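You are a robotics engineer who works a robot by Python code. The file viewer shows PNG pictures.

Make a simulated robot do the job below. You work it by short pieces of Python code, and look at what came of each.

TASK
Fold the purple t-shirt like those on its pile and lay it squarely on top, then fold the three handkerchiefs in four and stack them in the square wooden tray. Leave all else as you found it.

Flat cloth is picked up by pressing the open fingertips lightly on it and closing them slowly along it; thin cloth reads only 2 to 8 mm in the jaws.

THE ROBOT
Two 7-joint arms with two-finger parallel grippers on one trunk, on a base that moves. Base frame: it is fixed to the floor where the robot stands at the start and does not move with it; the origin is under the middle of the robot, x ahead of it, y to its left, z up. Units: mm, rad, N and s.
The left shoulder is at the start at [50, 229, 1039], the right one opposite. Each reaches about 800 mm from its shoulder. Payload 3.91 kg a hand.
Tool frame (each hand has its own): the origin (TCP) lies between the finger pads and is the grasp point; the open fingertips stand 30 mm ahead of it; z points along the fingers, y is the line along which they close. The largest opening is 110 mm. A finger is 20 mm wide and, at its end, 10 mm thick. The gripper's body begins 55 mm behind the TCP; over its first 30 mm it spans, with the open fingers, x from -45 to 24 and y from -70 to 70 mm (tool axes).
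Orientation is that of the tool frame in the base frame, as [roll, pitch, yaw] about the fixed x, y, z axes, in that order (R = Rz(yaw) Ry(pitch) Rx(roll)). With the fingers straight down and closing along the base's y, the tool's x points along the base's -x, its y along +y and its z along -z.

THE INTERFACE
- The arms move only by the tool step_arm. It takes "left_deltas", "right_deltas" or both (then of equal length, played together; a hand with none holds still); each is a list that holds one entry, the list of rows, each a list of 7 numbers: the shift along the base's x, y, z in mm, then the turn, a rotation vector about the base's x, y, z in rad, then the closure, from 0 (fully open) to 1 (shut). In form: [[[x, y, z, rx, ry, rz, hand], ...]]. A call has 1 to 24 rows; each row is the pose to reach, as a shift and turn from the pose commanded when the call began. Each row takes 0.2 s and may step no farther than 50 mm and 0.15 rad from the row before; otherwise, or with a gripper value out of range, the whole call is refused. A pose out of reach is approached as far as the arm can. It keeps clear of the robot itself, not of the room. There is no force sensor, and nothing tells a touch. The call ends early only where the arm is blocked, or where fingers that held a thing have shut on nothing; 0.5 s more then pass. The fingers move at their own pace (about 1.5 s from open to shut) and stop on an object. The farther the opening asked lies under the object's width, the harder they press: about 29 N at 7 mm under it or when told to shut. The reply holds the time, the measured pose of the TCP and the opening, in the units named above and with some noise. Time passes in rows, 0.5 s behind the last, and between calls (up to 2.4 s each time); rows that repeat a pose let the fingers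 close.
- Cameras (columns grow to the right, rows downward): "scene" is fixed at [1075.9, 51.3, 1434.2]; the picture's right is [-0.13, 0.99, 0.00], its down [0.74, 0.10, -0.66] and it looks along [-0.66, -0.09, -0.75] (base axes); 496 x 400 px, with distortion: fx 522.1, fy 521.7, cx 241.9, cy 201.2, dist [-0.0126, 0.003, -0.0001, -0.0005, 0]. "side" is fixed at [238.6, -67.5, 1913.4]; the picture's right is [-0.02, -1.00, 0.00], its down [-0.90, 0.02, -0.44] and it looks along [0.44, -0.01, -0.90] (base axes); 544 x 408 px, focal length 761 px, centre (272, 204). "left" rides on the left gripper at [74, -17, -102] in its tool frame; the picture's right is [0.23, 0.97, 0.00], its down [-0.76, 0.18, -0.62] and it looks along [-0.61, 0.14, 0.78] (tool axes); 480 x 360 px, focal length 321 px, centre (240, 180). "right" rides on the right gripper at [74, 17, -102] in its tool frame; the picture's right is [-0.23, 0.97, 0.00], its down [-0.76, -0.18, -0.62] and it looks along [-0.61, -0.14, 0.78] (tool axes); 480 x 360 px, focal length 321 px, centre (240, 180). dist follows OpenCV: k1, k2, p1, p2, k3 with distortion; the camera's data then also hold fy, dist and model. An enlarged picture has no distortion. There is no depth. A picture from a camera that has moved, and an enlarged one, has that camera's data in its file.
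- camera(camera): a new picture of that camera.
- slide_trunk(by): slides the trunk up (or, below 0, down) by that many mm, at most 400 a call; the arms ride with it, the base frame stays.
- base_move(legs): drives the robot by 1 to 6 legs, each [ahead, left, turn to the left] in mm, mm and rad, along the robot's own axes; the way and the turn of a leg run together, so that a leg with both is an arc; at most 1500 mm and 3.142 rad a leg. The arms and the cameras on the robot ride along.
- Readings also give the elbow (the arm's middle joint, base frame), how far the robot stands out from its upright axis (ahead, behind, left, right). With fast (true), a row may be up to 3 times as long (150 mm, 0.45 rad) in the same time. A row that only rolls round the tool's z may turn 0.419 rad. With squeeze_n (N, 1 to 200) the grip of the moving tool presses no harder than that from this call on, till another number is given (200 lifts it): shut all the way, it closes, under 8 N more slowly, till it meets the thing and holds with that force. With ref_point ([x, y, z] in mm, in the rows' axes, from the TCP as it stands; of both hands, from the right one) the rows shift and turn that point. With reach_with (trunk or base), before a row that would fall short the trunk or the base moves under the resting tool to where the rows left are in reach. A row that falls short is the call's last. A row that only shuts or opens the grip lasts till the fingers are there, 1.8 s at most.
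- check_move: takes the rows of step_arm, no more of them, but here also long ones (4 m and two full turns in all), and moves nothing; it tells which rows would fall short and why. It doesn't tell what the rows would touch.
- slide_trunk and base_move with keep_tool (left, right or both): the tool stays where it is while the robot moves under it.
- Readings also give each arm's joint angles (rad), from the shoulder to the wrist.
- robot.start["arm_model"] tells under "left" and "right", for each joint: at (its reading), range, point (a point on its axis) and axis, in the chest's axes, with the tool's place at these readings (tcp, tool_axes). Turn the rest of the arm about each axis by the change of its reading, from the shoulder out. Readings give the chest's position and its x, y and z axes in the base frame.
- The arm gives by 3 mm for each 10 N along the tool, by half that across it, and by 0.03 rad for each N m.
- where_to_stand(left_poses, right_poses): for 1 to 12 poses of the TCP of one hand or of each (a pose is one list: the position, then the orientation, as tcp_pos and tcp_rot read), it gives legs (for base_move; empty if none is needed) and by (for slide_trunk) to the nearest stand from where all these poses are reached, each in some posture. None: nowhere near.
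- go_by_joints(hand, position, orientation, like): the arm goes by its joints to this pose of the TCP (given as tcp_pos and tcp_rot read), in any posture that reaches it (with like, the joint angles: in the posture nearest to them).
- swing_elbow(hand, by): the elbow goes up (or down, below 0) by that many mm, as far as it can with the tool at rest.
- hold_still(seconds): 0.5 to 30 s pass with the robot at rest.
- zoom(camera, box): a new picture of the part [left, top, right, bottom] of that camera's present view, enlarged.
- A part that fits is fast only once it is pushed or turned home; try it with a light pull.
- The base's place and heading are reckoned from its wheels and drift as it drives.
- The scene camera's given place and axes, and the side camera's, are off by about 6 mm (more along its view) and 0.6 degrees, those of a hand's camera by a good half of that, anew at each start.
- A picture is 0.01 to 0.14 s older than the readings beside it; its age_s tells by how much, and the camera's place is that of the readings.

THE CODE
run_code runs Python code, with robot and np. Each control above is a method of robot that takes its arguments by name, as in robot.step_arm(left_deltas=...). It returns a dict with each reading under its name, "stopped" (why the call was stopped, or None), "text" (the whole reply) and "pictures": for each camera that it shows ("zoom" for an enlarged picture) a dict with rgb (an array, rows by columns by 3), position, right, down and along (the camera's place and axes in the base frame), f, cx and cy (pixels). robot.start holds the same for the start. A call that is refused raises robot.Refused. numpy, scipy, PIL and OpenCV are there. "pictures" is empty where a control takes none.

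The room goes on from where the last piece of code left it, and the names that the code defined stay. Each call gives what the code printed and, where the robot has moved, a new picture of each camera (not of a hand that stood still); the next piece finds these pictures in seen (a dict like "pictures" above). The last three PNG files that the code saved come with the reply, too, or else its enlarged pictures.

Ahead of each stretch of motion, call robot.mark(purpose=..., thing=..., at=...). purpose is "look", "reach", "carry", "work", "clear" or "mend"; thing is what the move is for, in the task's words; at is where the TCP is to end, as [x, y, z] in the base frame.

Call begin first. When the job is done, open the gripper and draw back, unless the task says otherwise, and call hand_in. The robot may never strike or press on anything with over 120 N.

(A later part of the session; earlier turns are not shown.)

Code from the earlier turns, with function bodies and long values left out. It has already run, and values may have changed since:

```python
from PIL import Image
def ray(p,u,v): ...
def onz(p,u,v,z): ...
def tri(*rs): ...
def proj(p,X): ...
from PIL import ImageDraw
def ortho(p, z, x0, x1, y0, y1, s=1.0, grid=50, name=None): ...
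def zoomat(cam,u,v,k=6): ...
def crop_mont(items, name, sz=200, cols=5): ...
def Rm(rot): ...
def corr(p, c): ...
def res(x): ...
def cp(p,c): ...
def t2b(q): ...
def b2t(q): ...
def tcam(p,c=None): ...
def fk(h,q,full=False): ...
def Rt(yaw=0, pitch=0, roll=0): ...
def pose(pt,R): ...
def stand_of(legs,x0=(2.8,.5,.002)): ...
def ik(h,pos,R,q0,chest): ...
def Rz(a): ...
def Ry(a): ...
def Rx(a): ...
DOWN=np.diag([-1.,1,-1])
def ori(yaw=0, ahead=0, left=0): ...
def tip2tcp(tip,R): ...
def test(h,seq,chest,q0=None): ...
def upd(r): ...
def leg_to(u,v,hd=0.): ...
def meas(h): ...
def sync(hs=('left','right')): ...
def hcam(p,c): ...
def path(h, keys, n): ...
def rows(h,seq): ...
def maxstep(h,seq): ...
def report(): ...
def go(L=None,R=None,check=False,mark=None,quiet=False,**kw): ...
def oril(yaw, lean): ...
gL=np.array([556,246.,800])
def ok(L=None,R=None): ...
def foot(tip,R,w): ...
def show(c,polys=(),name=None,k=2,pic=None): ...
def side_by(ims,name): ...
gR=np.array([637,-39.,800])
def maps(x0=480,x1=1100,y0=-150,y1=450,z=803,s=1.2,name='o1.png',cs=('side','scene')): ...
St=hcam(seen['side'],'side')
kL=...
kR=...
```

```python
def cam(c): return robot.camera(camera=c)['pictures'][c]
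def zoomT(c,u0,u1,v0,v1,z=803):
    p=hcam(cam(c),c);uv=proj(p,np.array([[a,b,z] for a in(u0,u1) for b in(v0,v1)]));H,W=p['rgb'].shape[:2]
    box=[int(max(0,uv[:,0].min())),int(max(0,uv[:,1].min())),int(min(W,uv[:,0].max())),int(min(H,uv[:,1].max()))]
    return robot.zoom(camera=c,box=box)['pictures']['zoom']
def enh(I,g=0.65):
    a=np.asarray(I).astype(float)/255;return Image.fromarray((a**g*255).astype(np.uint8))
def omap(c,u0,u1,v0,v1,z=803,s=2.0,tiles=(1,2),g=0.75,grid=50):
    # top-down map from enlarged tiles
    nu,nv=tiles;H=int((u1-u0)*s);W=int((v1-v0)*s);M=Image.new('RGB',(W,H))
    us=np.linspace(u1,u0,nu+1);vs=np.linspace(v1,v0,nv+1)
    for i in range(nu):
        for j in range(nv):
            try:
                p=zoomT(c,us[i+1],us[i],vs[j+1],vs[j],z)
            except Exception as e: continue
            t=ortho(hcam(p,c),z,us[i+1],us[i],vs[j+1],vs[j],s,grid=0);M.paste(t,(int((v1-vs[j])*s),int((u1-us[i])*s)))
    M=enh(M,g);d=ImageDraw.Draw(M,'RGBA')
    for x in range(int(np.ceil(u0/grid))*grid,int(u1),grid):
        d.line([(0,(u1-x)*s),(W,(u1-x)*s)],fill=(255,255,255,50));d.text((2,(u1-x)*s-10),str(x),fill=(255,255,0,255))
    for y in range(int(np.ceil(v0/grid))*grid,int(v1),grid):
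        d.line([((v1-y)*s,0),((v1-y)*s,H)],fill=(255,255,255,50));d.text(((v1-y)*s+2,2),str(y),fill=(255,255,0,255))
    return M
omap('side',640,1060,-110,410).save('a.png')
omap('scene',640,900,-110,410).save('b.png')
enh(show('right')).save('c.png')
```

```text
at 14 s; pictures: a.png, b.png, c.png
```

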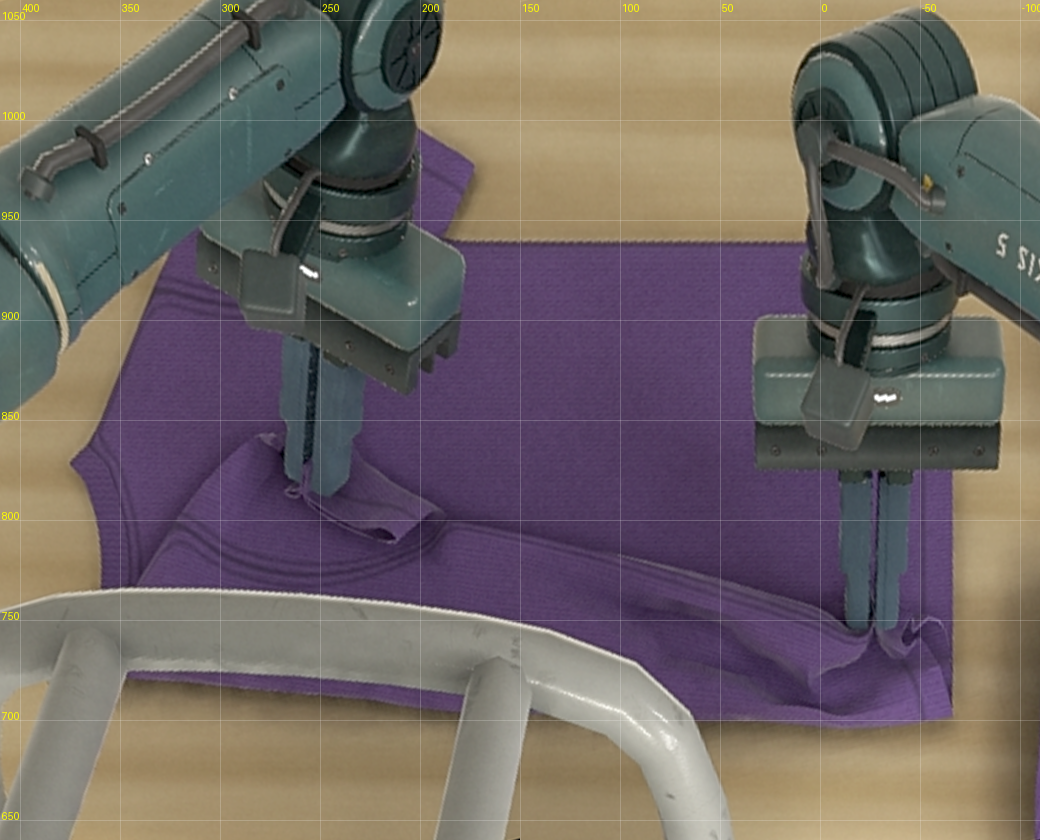

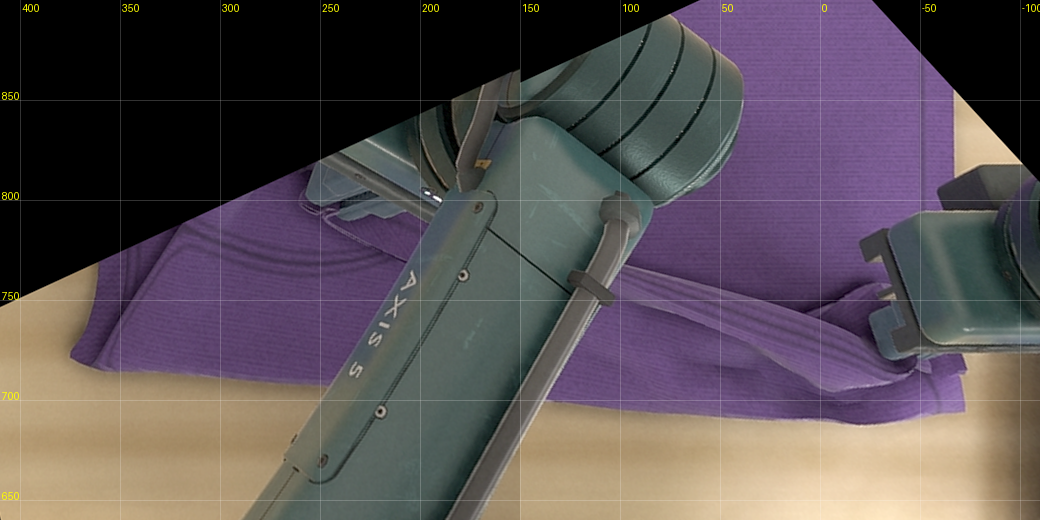

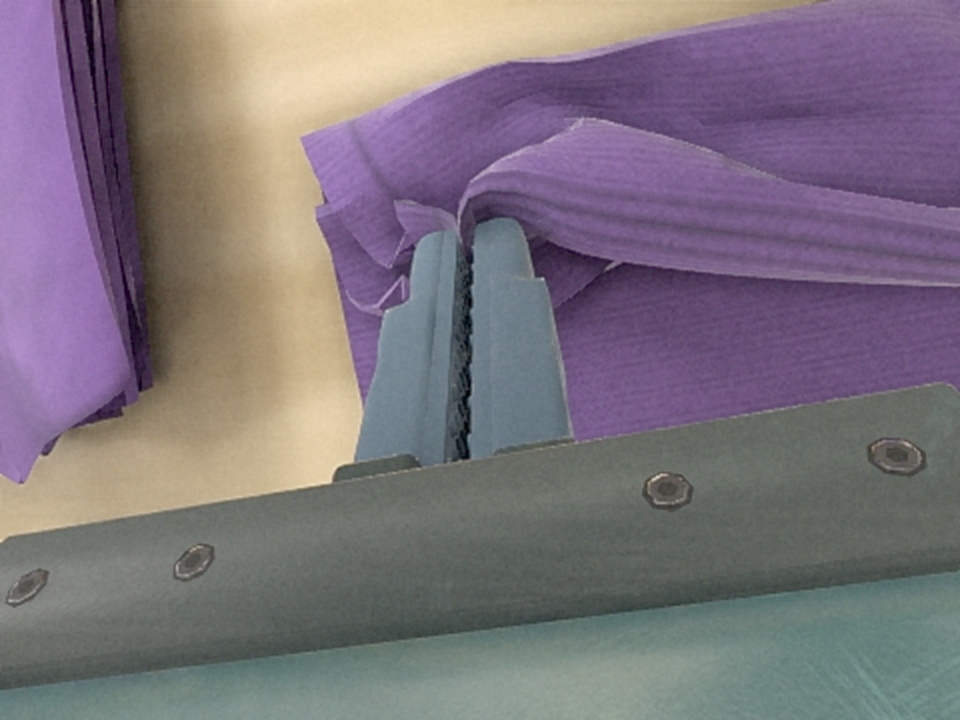

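```python
kL=[(3,[772,246,880],oril(-22,-25),None),(6,[715,246,905],oril(-15,-22),None),(9,[680,246,875],oril(-15,-22),None),(12,[730,246,868],oril(-24,-32),None),(15,[773,246,822],oril(-30,-42),None)]
kR=[(5,[712,-27,845],oril(0,-35),None),(9,[697,-28,838],oril(0,-38),None),(15,[737,-28,820],oril(0,-48),None)]
if ok(kL,kR):
    r=go(kL,kR,mark=('mend','purple t-shirt'))
    omap('side',640,900,-110,410).save('a.png');omap('scene',640,900,-110,410).save('b.png')
```

```text
None ["left joints allow a turn about the tool's z of: [3.142, -2.967]", "right joints allow a turn about the tool's z of: [5.76, -0.524]"]
left tip [772.7 246.1 823.5] err [-0.3  0.1  1.5] rot err 0.1 w 3.6 q [1.457, 0.017, -1.965, 0.744, 1.927, -1.941, 0.192]
right tip [736.4 -27.7 820.9] err [-0.6  0.3  0.9] rot err 0.2 w 2.3 q [1.384, 0.305, -1.808, 0.918, -1.056, 1.922, -2.519]
at 17 s; pictures: scene, right, left, side, a.png, b.png
```

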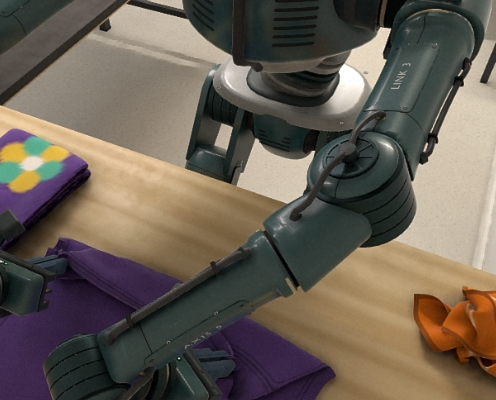

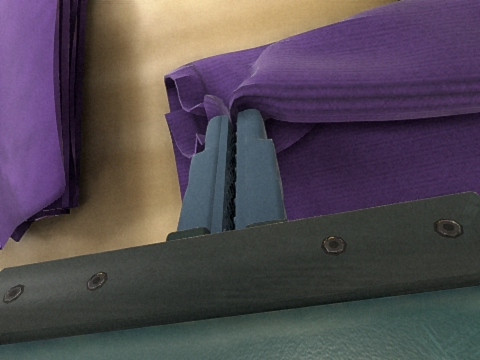

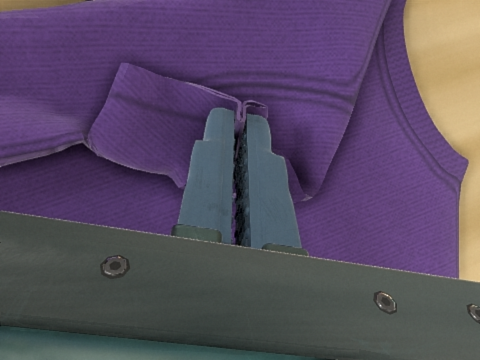

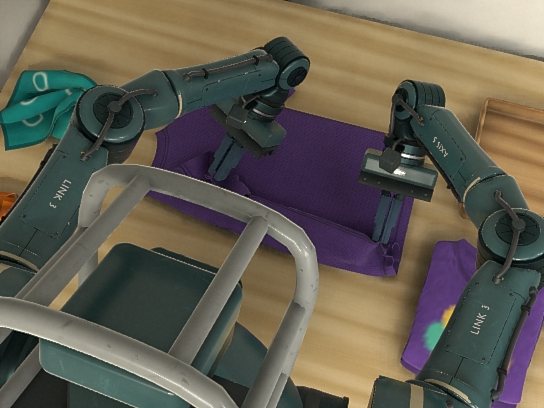

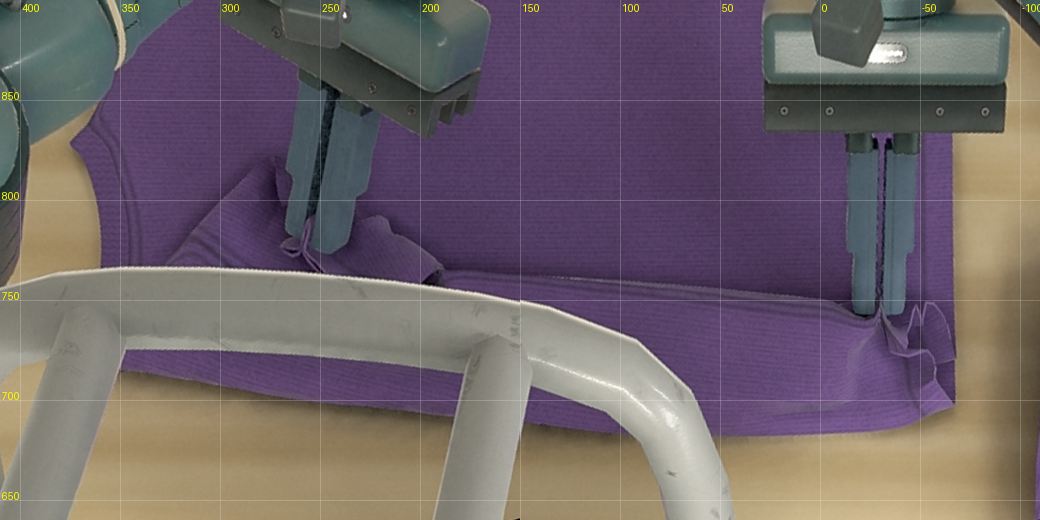

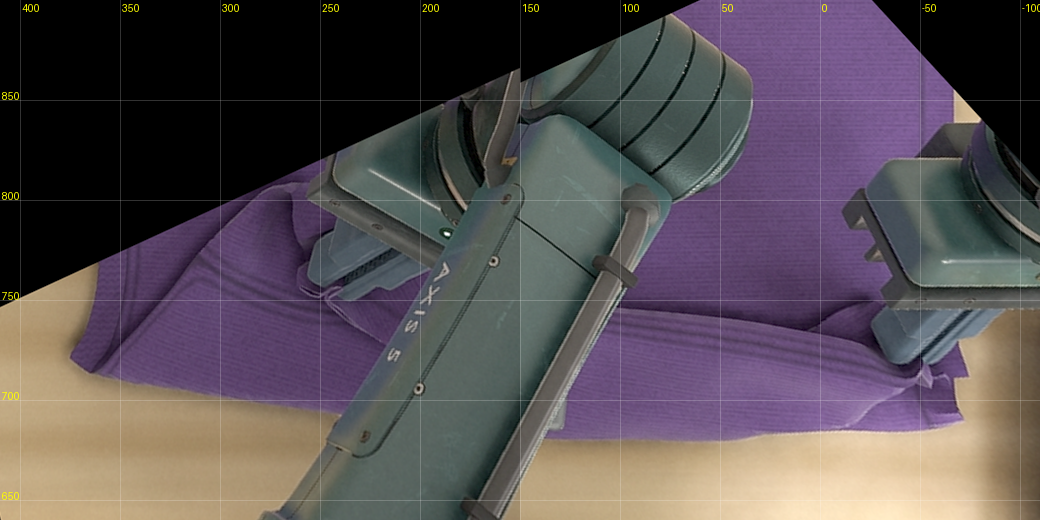

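```python
kL=[(3,[735,250,888],oril(-18,-30),None),(5,[688,252,903],oril(-6,-18),None),(8,[632,252,862],oril(6,-10),None),(11,[685,255,884],oril(-6,-22),None),(14,[738,258,864],oril(-16,-34),None),(17,[772,259,822],oril(-22,-42),None)]
kR=[(3,[712,-24,845],oril(0,-42),None),(5,[692,-22,850],oril(0,-35),None),(8,[674,-21,840],oril(0,-28),None),(11,[693,-21,848],oril(0,-35),None),(14,[722,-21,840],oril(0,-42),None),(17,[741,-22,820],oril(0,-48),None)]
if ok(kL,kR):
    r=go(kL,kR,mark=('mend','purple t-shirt'))
    omap('side',640,900,-110,410).save('a.png');omap('scene',640,900,-110,410).save('b.png')
```

```text
None ["left joints allow a turn about the tool's z of: [3.316, -2.793]", "right joints allow a turn about the tool's z of: [5.76, -0.524]"]
left tip [771.6 258.6 823.2] err [-0.4 -0.4  1.2] rot err 0.3 w 3.6 q [1.463, 0.075, -1.974, 0.75, 1.998, -1.923, 0.274]
right tip [741.1 -22.8 820.5] err [ 0.1 -0.8  0.5] rot err 0.4 w 2.3 q [1.388, 0.276, -1.819, 0.878, -1.051, 1.925, -2.525]
at 21 s; pictures: scene, right, left, side, a.png, b.png
```

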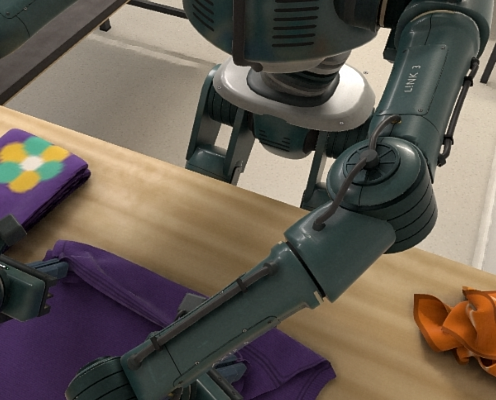

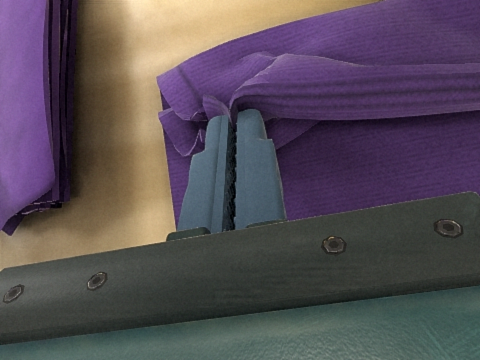

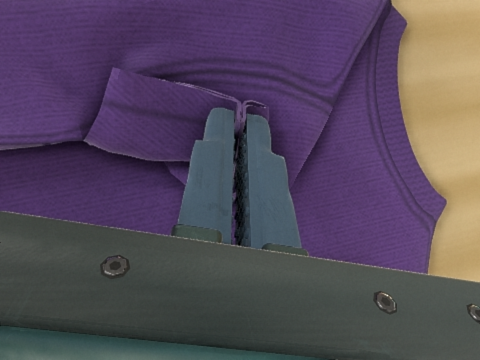

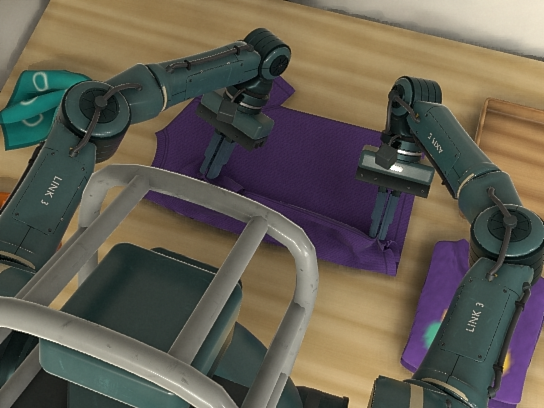

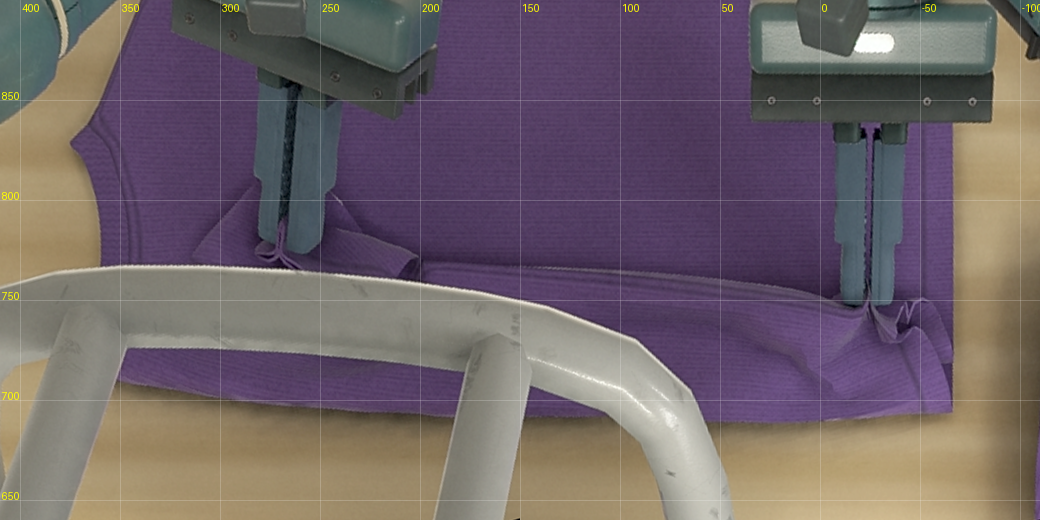

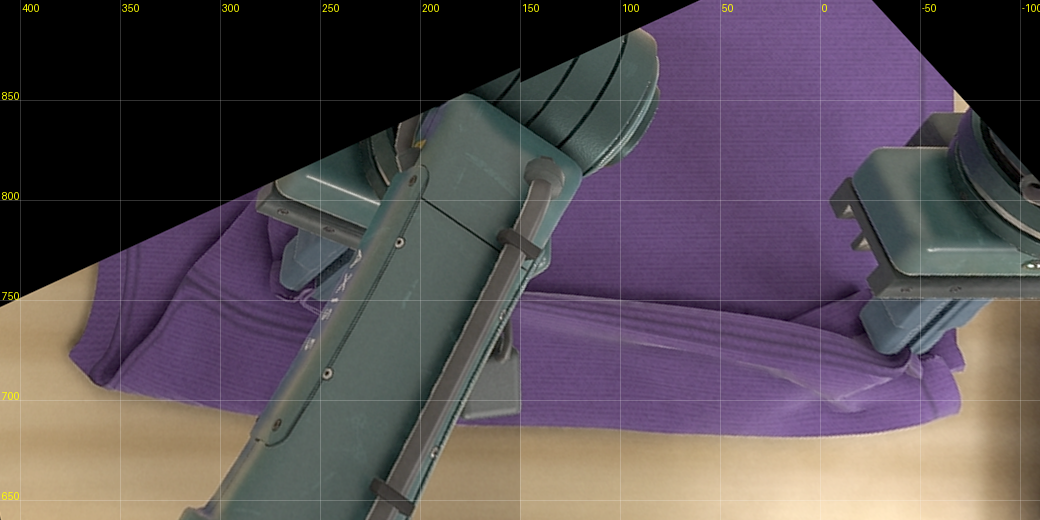

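```python
kL=[(2,[772,259,820],None,16),(6,[812,252,815],oril(-22,-20),28),(9,[850,245,818],oril(-22,0),36),(13,[905,245,900],oril(-25,15),38)]
kR=[(2,[741,-24,819],None,16),(6,[765,-36,814],oril(0,-25),30),(9,[792,-38,817],oril(0,-5),36),(13,[850,-38,900],oril(0,12),38)]
if ok(kL,kR):
    r=go(kL,kR,mark=('clear','purple t-shirt'))
    omap('side',640,1060,-110,410).save('a.png');omap('scene',640,900,-110,410).save('b.png')
```

```text
None ["left joints allow a turn about the tool's z of: [3.316, -2.443]", "right joints allow a turn about the tool's z of: [5.061, -0.873]"]
left tip [904.1 244.6 900.3] err [-0.9 -0.4  0.3] rot err 0.1 w 36.7 q [1.728, 0.478, -1.873, 1.384, 1.632, -1.14, 0.473]
right tip [850.2 -38.  900.9] err [ 0.2 -0.   0.9] rot err 0.3 w 37.4 q [1.719, 0.641, -1.815, 1.642, -1.644, 1.293, -2.133]
at 25 s; pictures: scene, right, left, side, a.png, b.png
```

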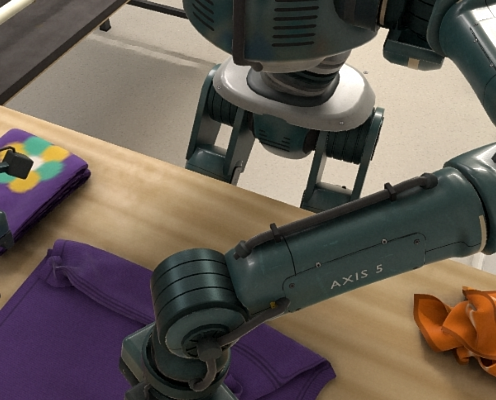

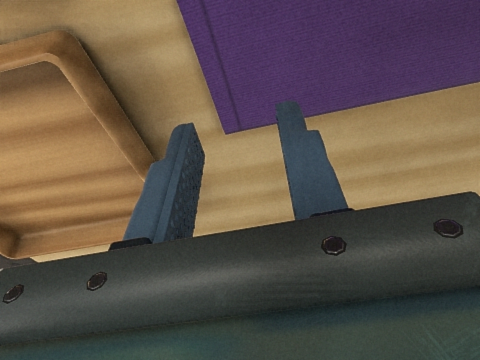

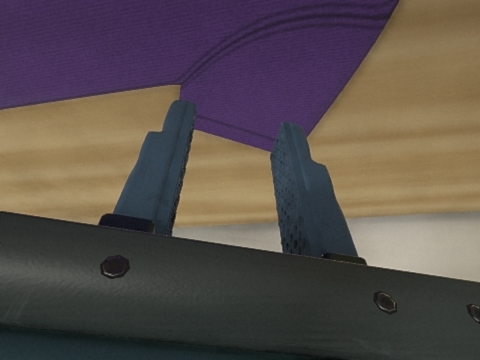

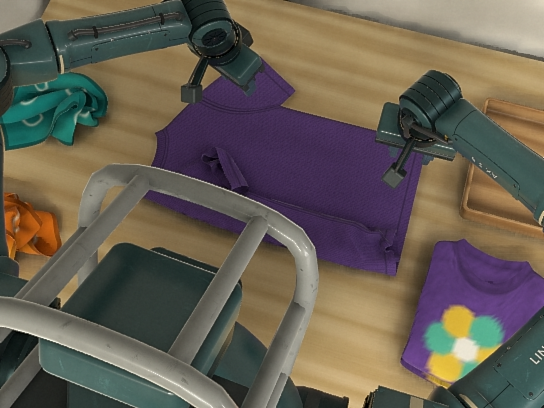

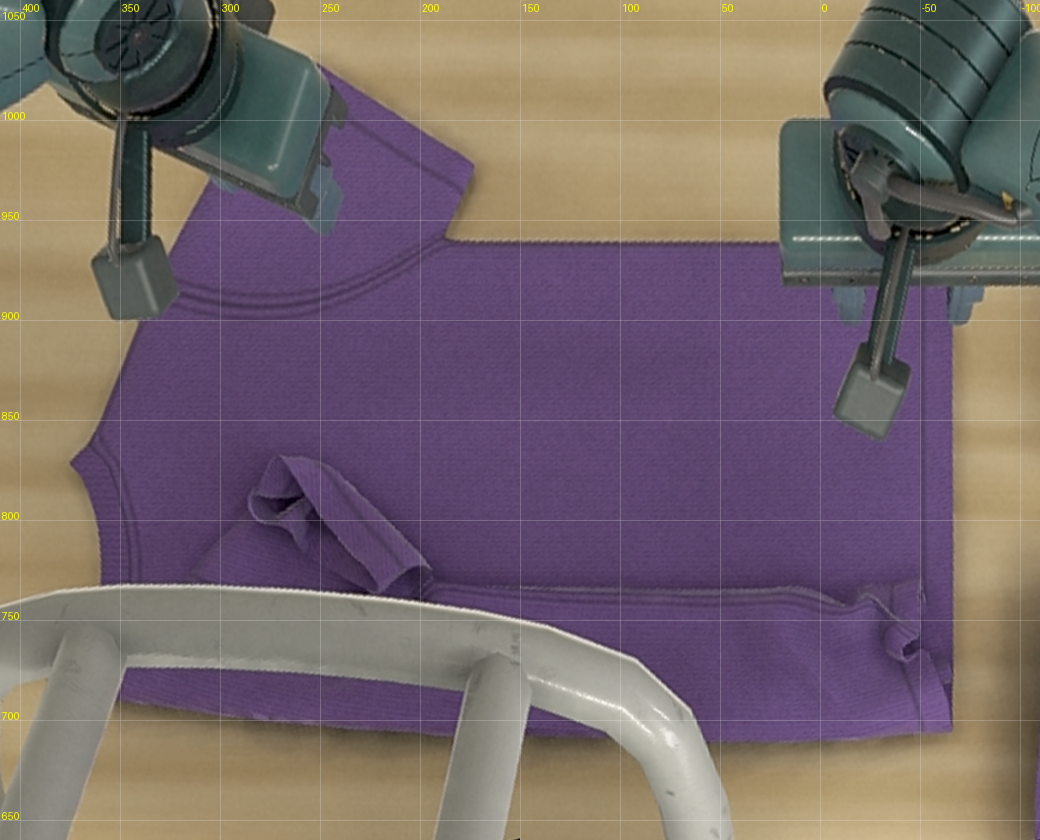

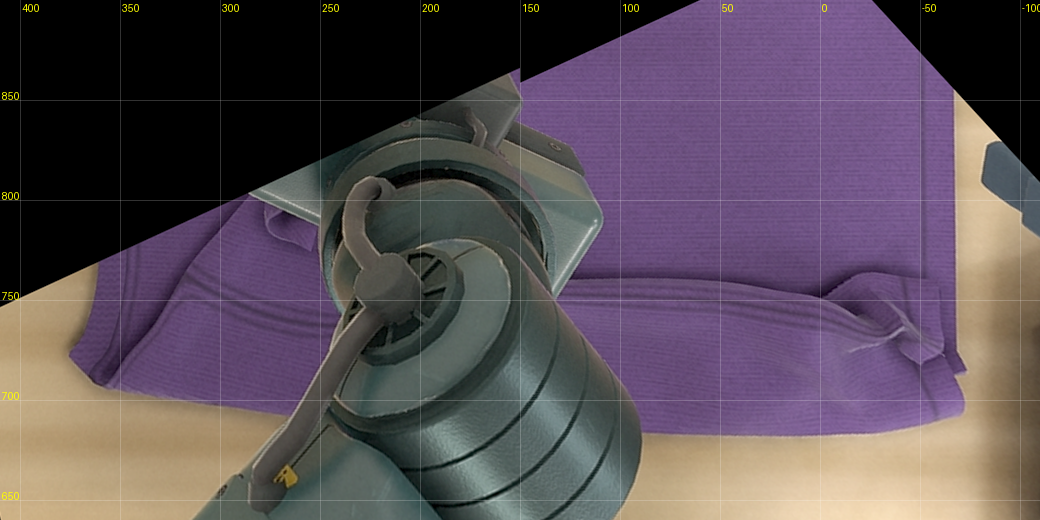

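```python
def big(p,k=1.0,g=0.65):
    I=enh(Image.fromarray(p['rgb']),g);return I.resize((int(I.width*k),int(I.height*k)),Image.LANCZOS)
za=zoomT('side',760,850,170,300);zb=zoomT('side',690,790,-80,20);zc=zoomT('scene',690,790,-80,20)
side_by([big(za,1.3),big(zb,1.3)],'a.png');big(zc,1.5).save('b.png')
```

```text
at 25 s; pictures: a.png, b.png
```

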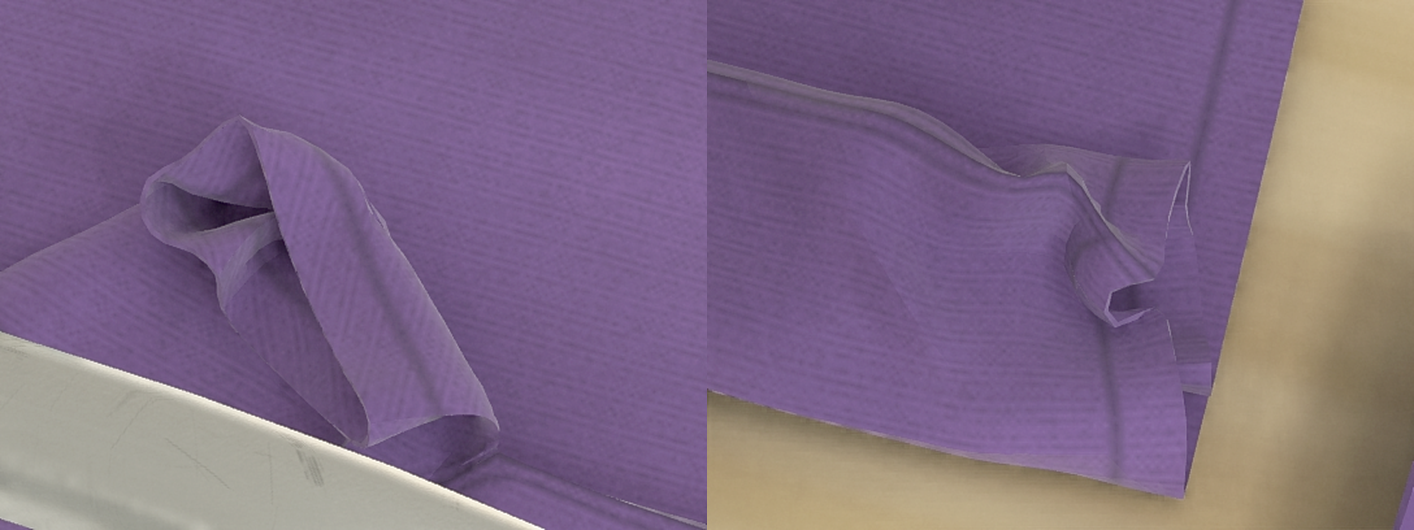

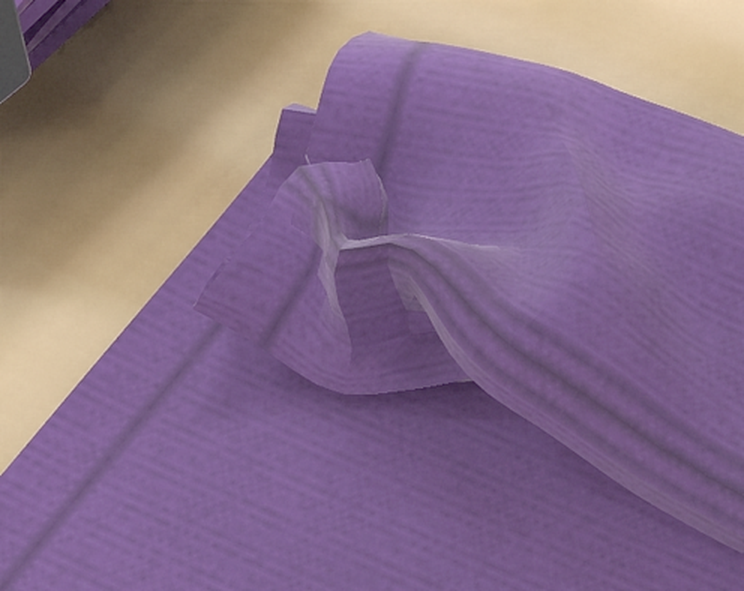

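```python
kL=[(4,[790,256,868],oril(-22,5),24),(7,[757,257,812],oril(-22,5),24),(9,[780,251,809.5],None,None),(14,[865,234,809.5],None,None),(17,[905,232,880],oril(-22,12),30)]
kR=[(4,[745,-36,868],oril(0,5),14),(7,[708,-34,816],oril(0,5),14),(9,[728,-38,809],None,None),(14,[795,-55,808],None,None),(17,[845,-50,880],oril(-10,8),30)]
if ok(kL,kR):
    r=go(kL,kR,mark=('mend','purple t-shirt'))
    omap('side',640,1060,-110,410).save('a.png');omap('scene',640,900,-110,410).save('b.png')
```

```text
None ["left joints allow a turn about the tool's z of: [3.491, -2.443]", "right joints allow a turn about the tool's z of: [4.887, -0.873]"]
left tip [904.1 231.8 880.4] err [-0.9 -0.2  0.4] rot err 0.2 w 30.7 q [1.698, 0.405, -1.892, 1.306, 1.658, -1.157, 0.513]
right tip [845.3 -49.8 880.5] err [0.3 0.2 0.5] rot err 0.3 w 29.9 q [1.703, 0.627, -1.855, 1.59, -1.597, 1.304, -2.007]
at 29 s; pictures: scene, right, left, side, a.png, b.png
```

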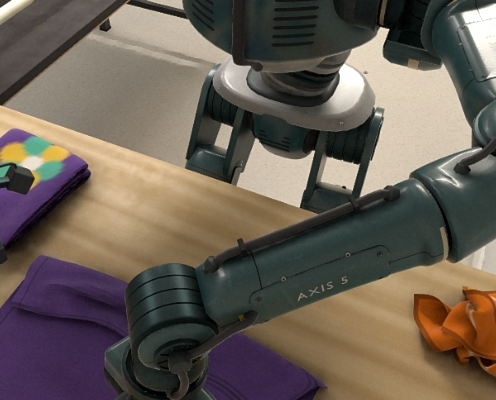

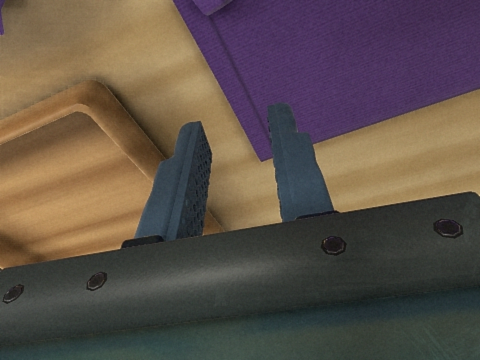

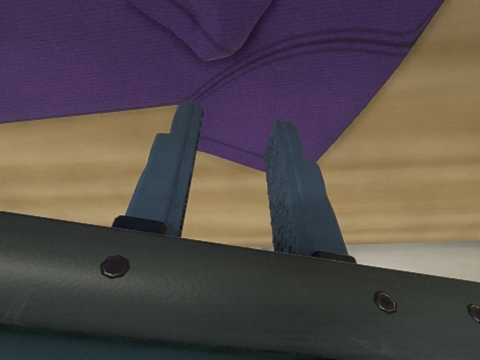

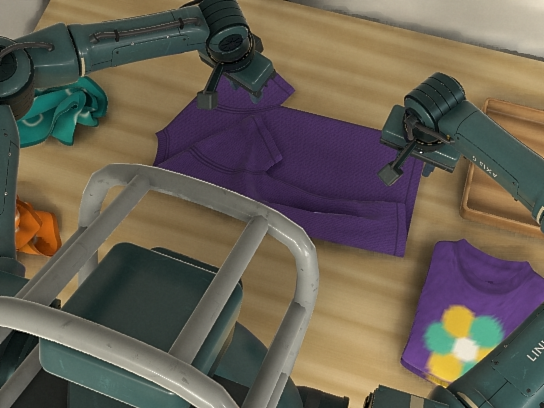

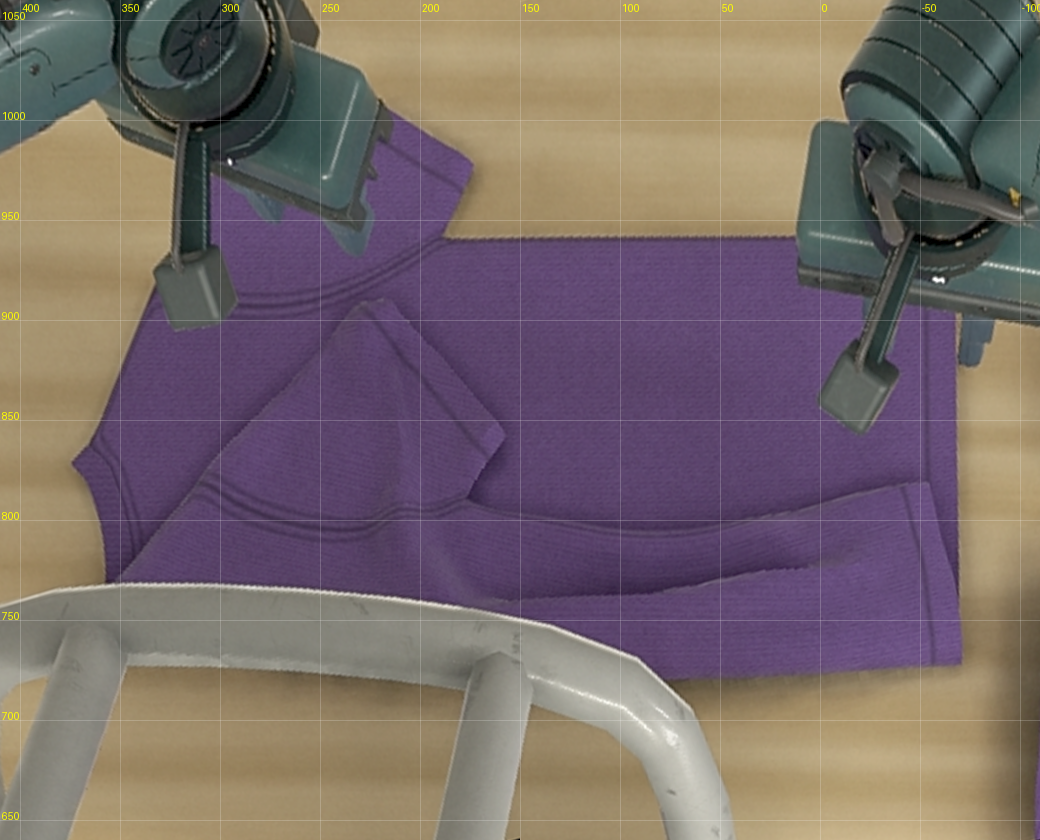

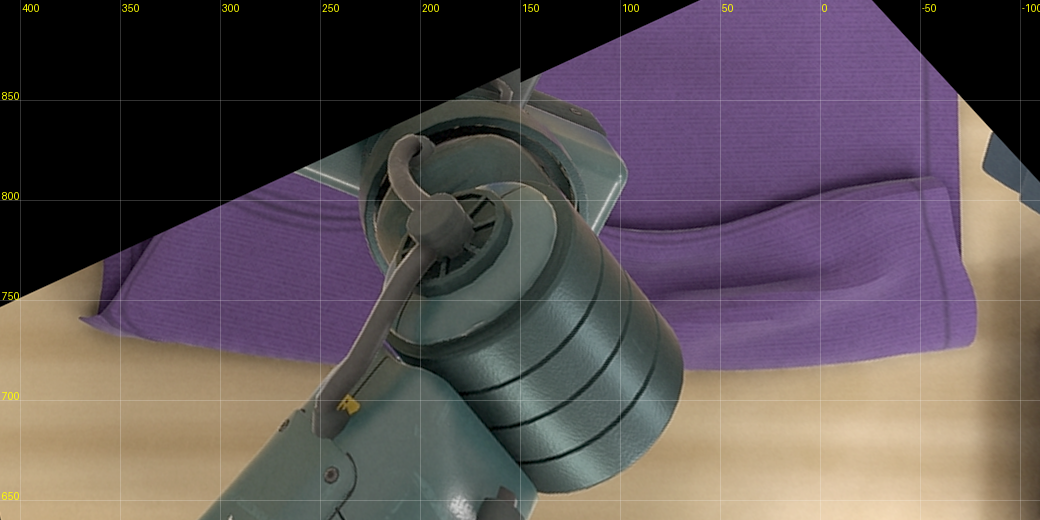

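```python
kL=[(5,[790,245,835],oril(0,0),110),(7,[787,245,808],None,None),(8,None,None,None),(14,[730,250,808],oril(12,0),None)]
kR=[(5,[785,15,835],oril(0,0),110),(7,[778,15,808],None,None),(8,None,None,None),(14,[728,15,808],oril(-3,0),None)]
if ok(kL,kR):
    r=go(kL,kR,mark=('mend','purple t-shirt'))
    omap('side',640,1060,-110,410).save('a.png');omap('scene',640,900,-110,410).save('b.png')
```

```text
None ["left joints allow a turn about the tool's z of: [4.363, -1.396]", "right joints allow a turn about the tool's z of: [4.712, -1.222]"]
left tip [729.  250.4 809.1] err [-1.   0.4  1.1] rot err 0.3 w 109.7 q [1.695, 0.571, -2.049, 1.887, 1.541, -1.147, 1.508]
right tip [728.7  15.4 808.3] err [0.7 0.4 0.3] rot err 0.3 w 110.0 q [1.583, 0.572, -1.911, 1.868, -1.665, 1.246, -1.785]
at 33 s; pictures: scene, right, left, side, a.png, b.png
```

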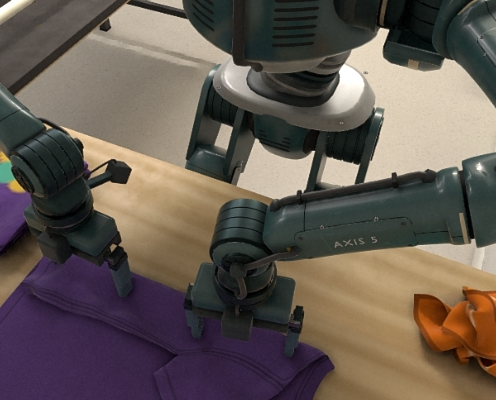

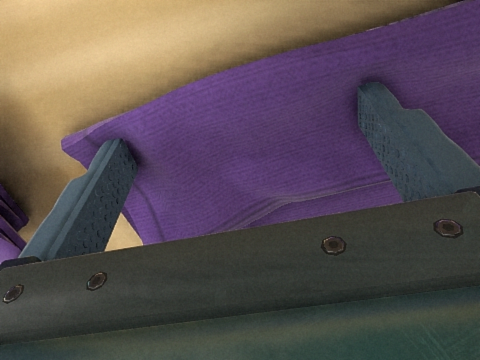

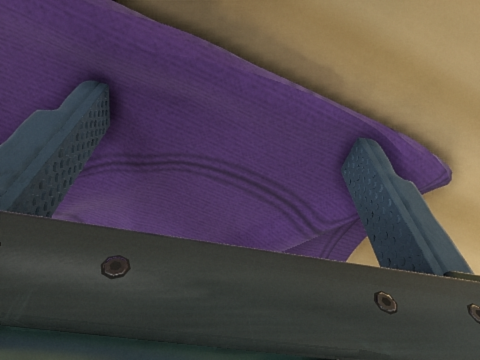

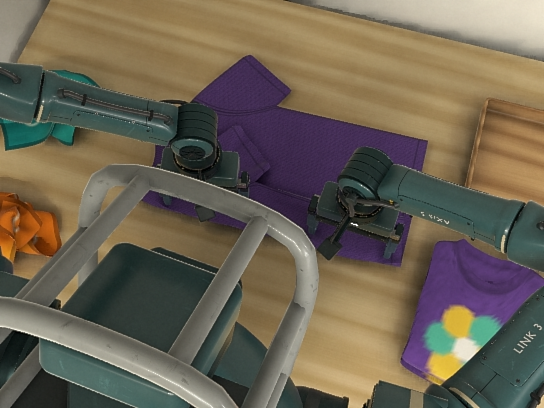

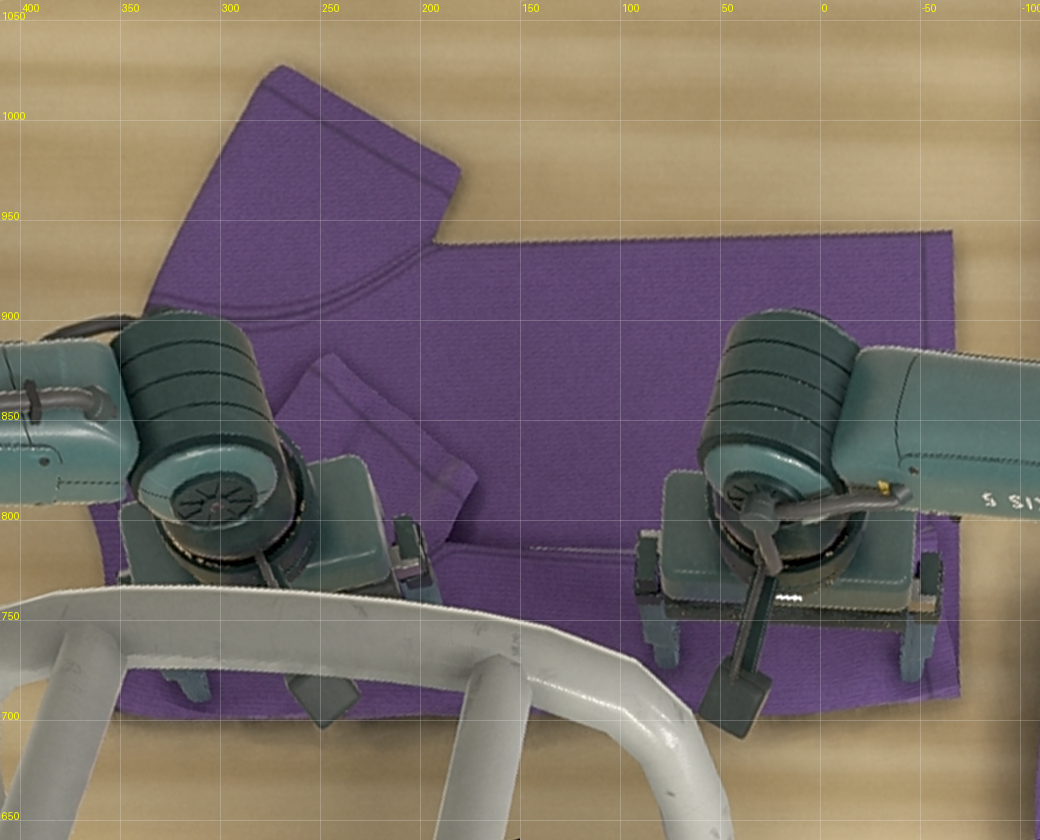

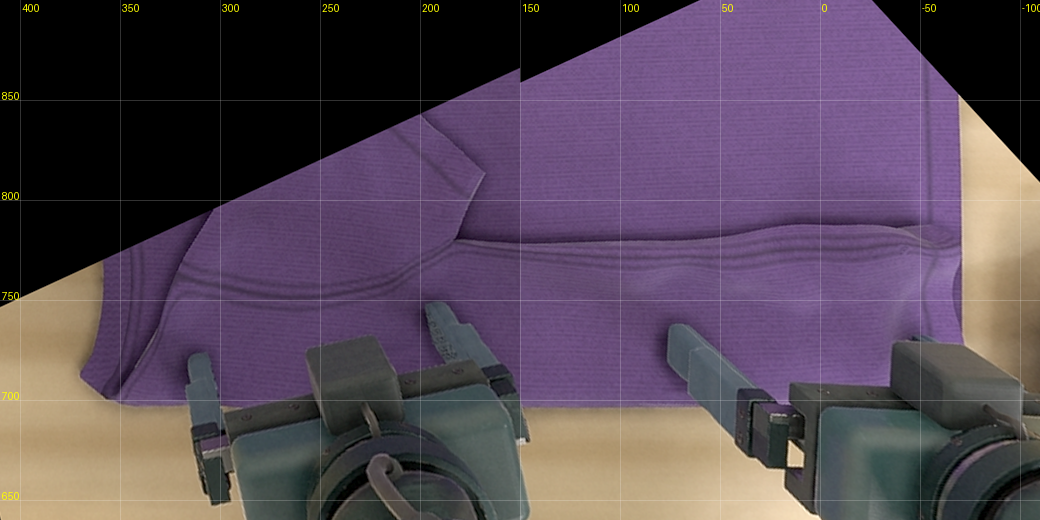

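```python
kL=[(1,[728,250,807.3],None,None),(6,[688,251,807.3],oril(10,0),None)]
kR=[(1,[726,15,807.3],None,None),(6,[686,15,807.3],oril(-3,0),None)]
if ok(kL,kR):
    r=go(kL,kR,mark=('mend','purple t-shirt'))
    omap('side',640,1060,-110,410).save('a.png');omap('scene',640,900,-110,410).save('b.png')
```

```text
None ["left joints allow a turn about the tool's z of: [4.538, -1.396]", "right joints allow a turn about the tool's z of: [4.712, -1.222]"]
left tip [687.2 250.8 808.1] err [-0.8 -0.2  0.8] rot err 0.3 w 109.5 q [1.698, 0.609, -2.063, 2.046, 1.464, -1.15, 1.618]
right tip [686.5  14.8 807.9] err [ 0.5 -0.2  0.6] rot err 0.3 w 110.0 q [1.581, 0.611, -1.927, 2.028, -1.726, 1.251, -1.653]
at 34 s; pictures: scene, right, left, side, a.png, b.png
```

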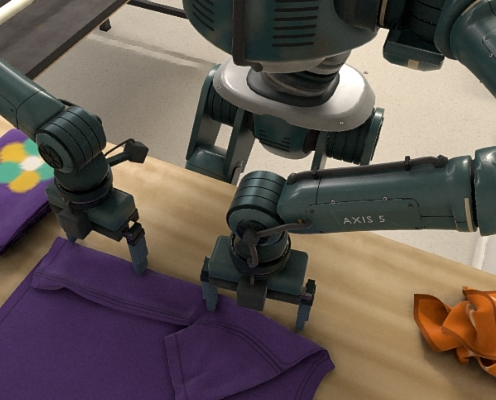

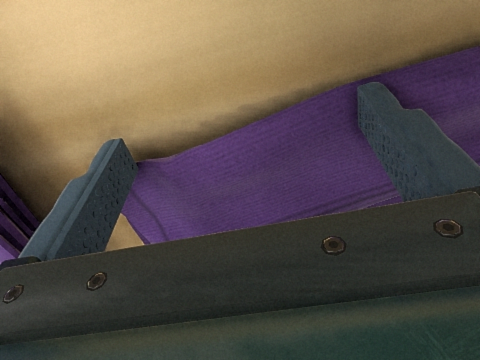

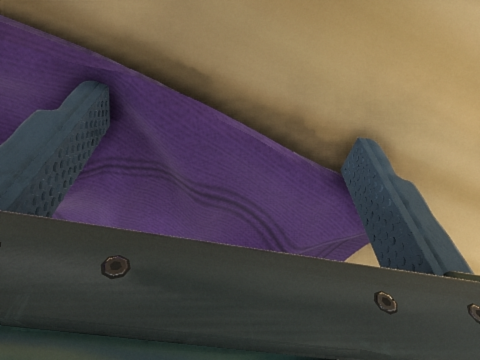

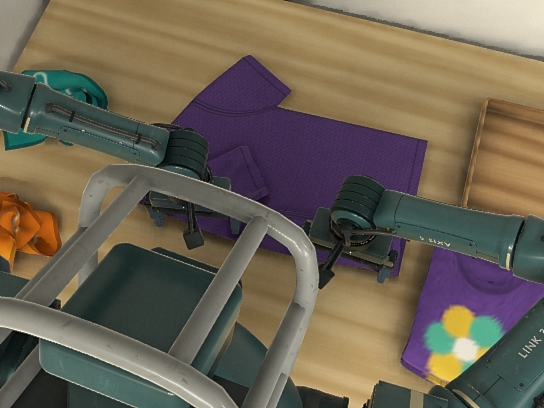

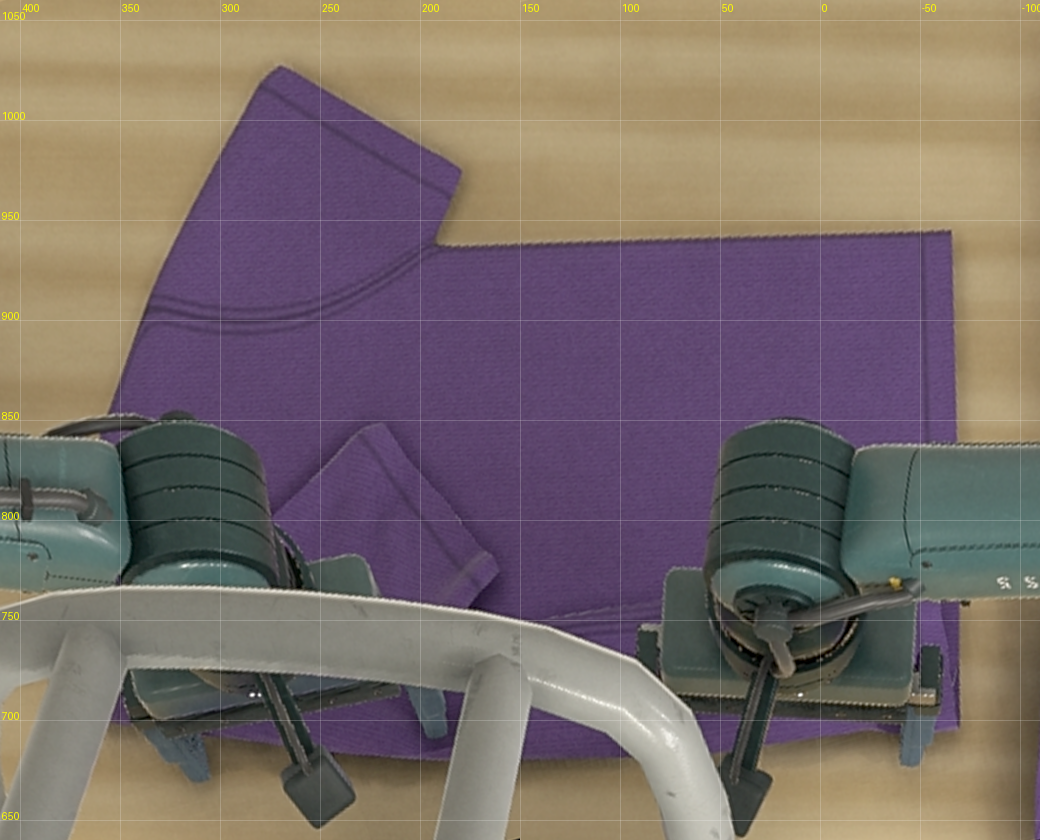

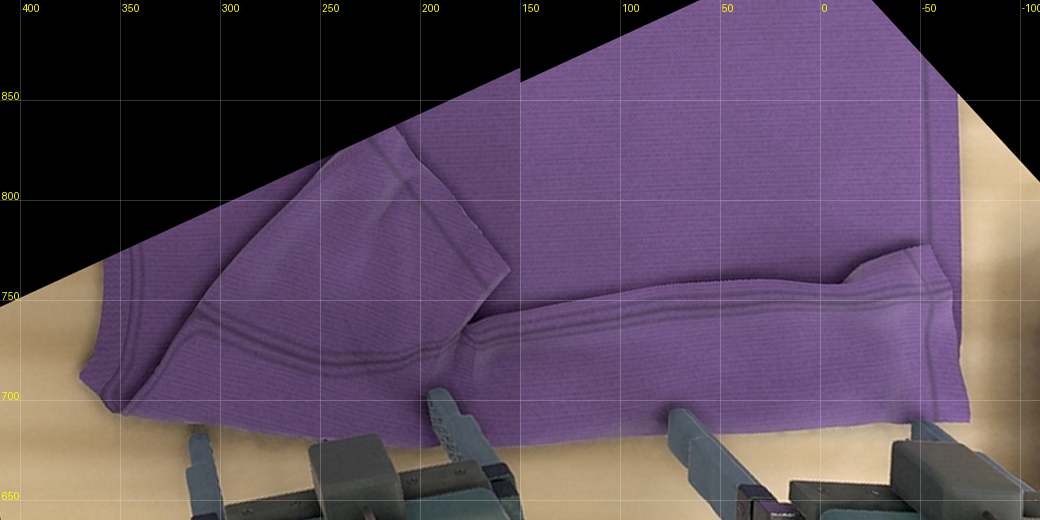

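```python
def orif(yaw,pitch=0,roll=0):
    # yaw; pitch>0: fingers point away from the camera's side; roll>0: fingers point to the tool's +y side
    return Rz(yaw)@Rx(roll)@Ry(-pitch)@DOWN
dL=np.array([np.cos(np.radians(-29)),np.sin(np.radians(-29)),0]);nL=np.array([-dL[1],dL[0],0])
tipc=np.array([1026.5,270.5,800])
gL=tipc-9*dL-20*nL;RL=orif(-29,28)
gR=np.array([944.5-19,-52,800]);RR=orif(-90,0)
print(gL,gR)
kL=[(2,[695,251,845],oril(6,2),None),(8,[905,260,885],orif(-18,20),50),(13,gL+[-4,0,30],RL,32)]
kR=[(2,[694,13,845],oril(-12,0),None),(8,[850,-35,880],orif(-58,0),50),(13,gR+[0,0,26],RR,32)]
if ok(kL,kR):
    r=go(kL,kR,mark=('reach','purple t-shirt'))
    pl,pr=r['pictures']['left'],r['pictures']['right']
    side_by([show('left',foot(gL+[0,0,7],RL,32),k=1.6,pic=pl),show('right',foot(gR+[0,0,3],RR,32),k=1.6,pic=pr)],'a.png')
    omap('side',640,1060,-110,410).save('b.png')
```

```text
[1008.9  257.4  800. ] [925.5 -52.  800. ]
 None ["left joints allow a turn about the tool's z of: [2.967, -2.967]", "right joints allow a turn about the tool's z of: [4.014, -1.92]"]
left tip [1004.8  258.   831.5] err [-0.2  0.6  1.5] rot err 0.2 w 31.5 q [1.492, 0.375, -1.81, 0.956, 1.618, -0.824, 0.099]
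right tip [925.2 -52.1 827. ] err [-0.3 -0.1  1. ] rot err 0.3 w 31.7 q [1.525, 0.325, -1.812, 0.866, -1.433, 1.351, -1.047]
Traceback (most recent call last):
  File "code29", line 13, in <module>
    pl,pr=r['pictures']['left'],r['pictures']['right']
          ~~~~~~~~~~~~~^^^^^^^^
KeyError: 'left'
at 38 s; pictures: scene, right, left, side
```

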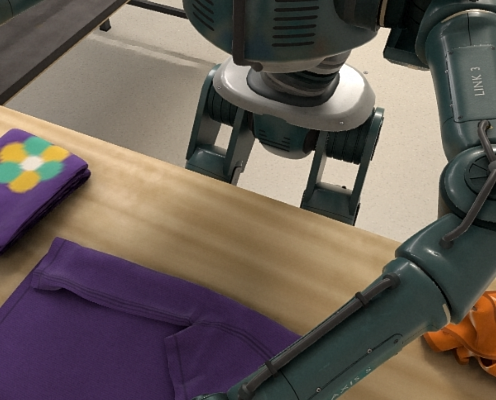

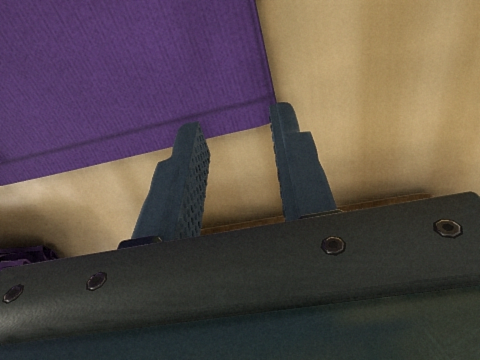

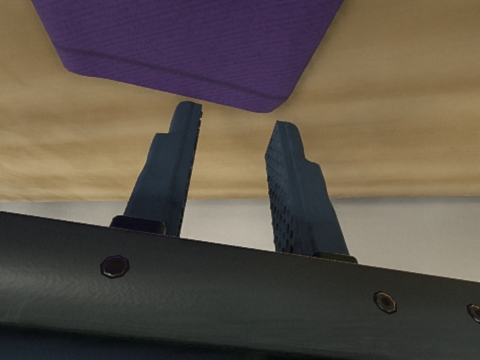

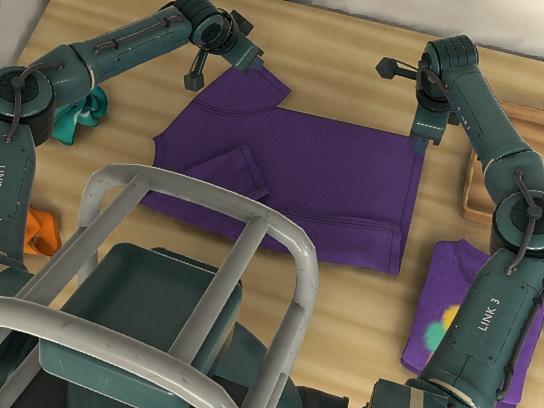

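```python
side_by([show('left',foot(gL+[0,0,7],RL,32),k=1.6),show('right',foot(gR+[0,0,3],RR,32),k=1.6)],'a.png')
omap('side',640,1060,-110,410).save('b.png')
Lt=hcam(seen['left'],'left');Rr=hcam(seen['right'],'right')
print(onz(Lt,274,112,803),onz(Lt,67,70,803),onz(Rr,279,120,803))
```

```text
[1031.2  267.6  803. ] [980.  171.7 803. ] [946.4 -63.1 803. ]
at 38 s; pictures: a.png, b.png
```

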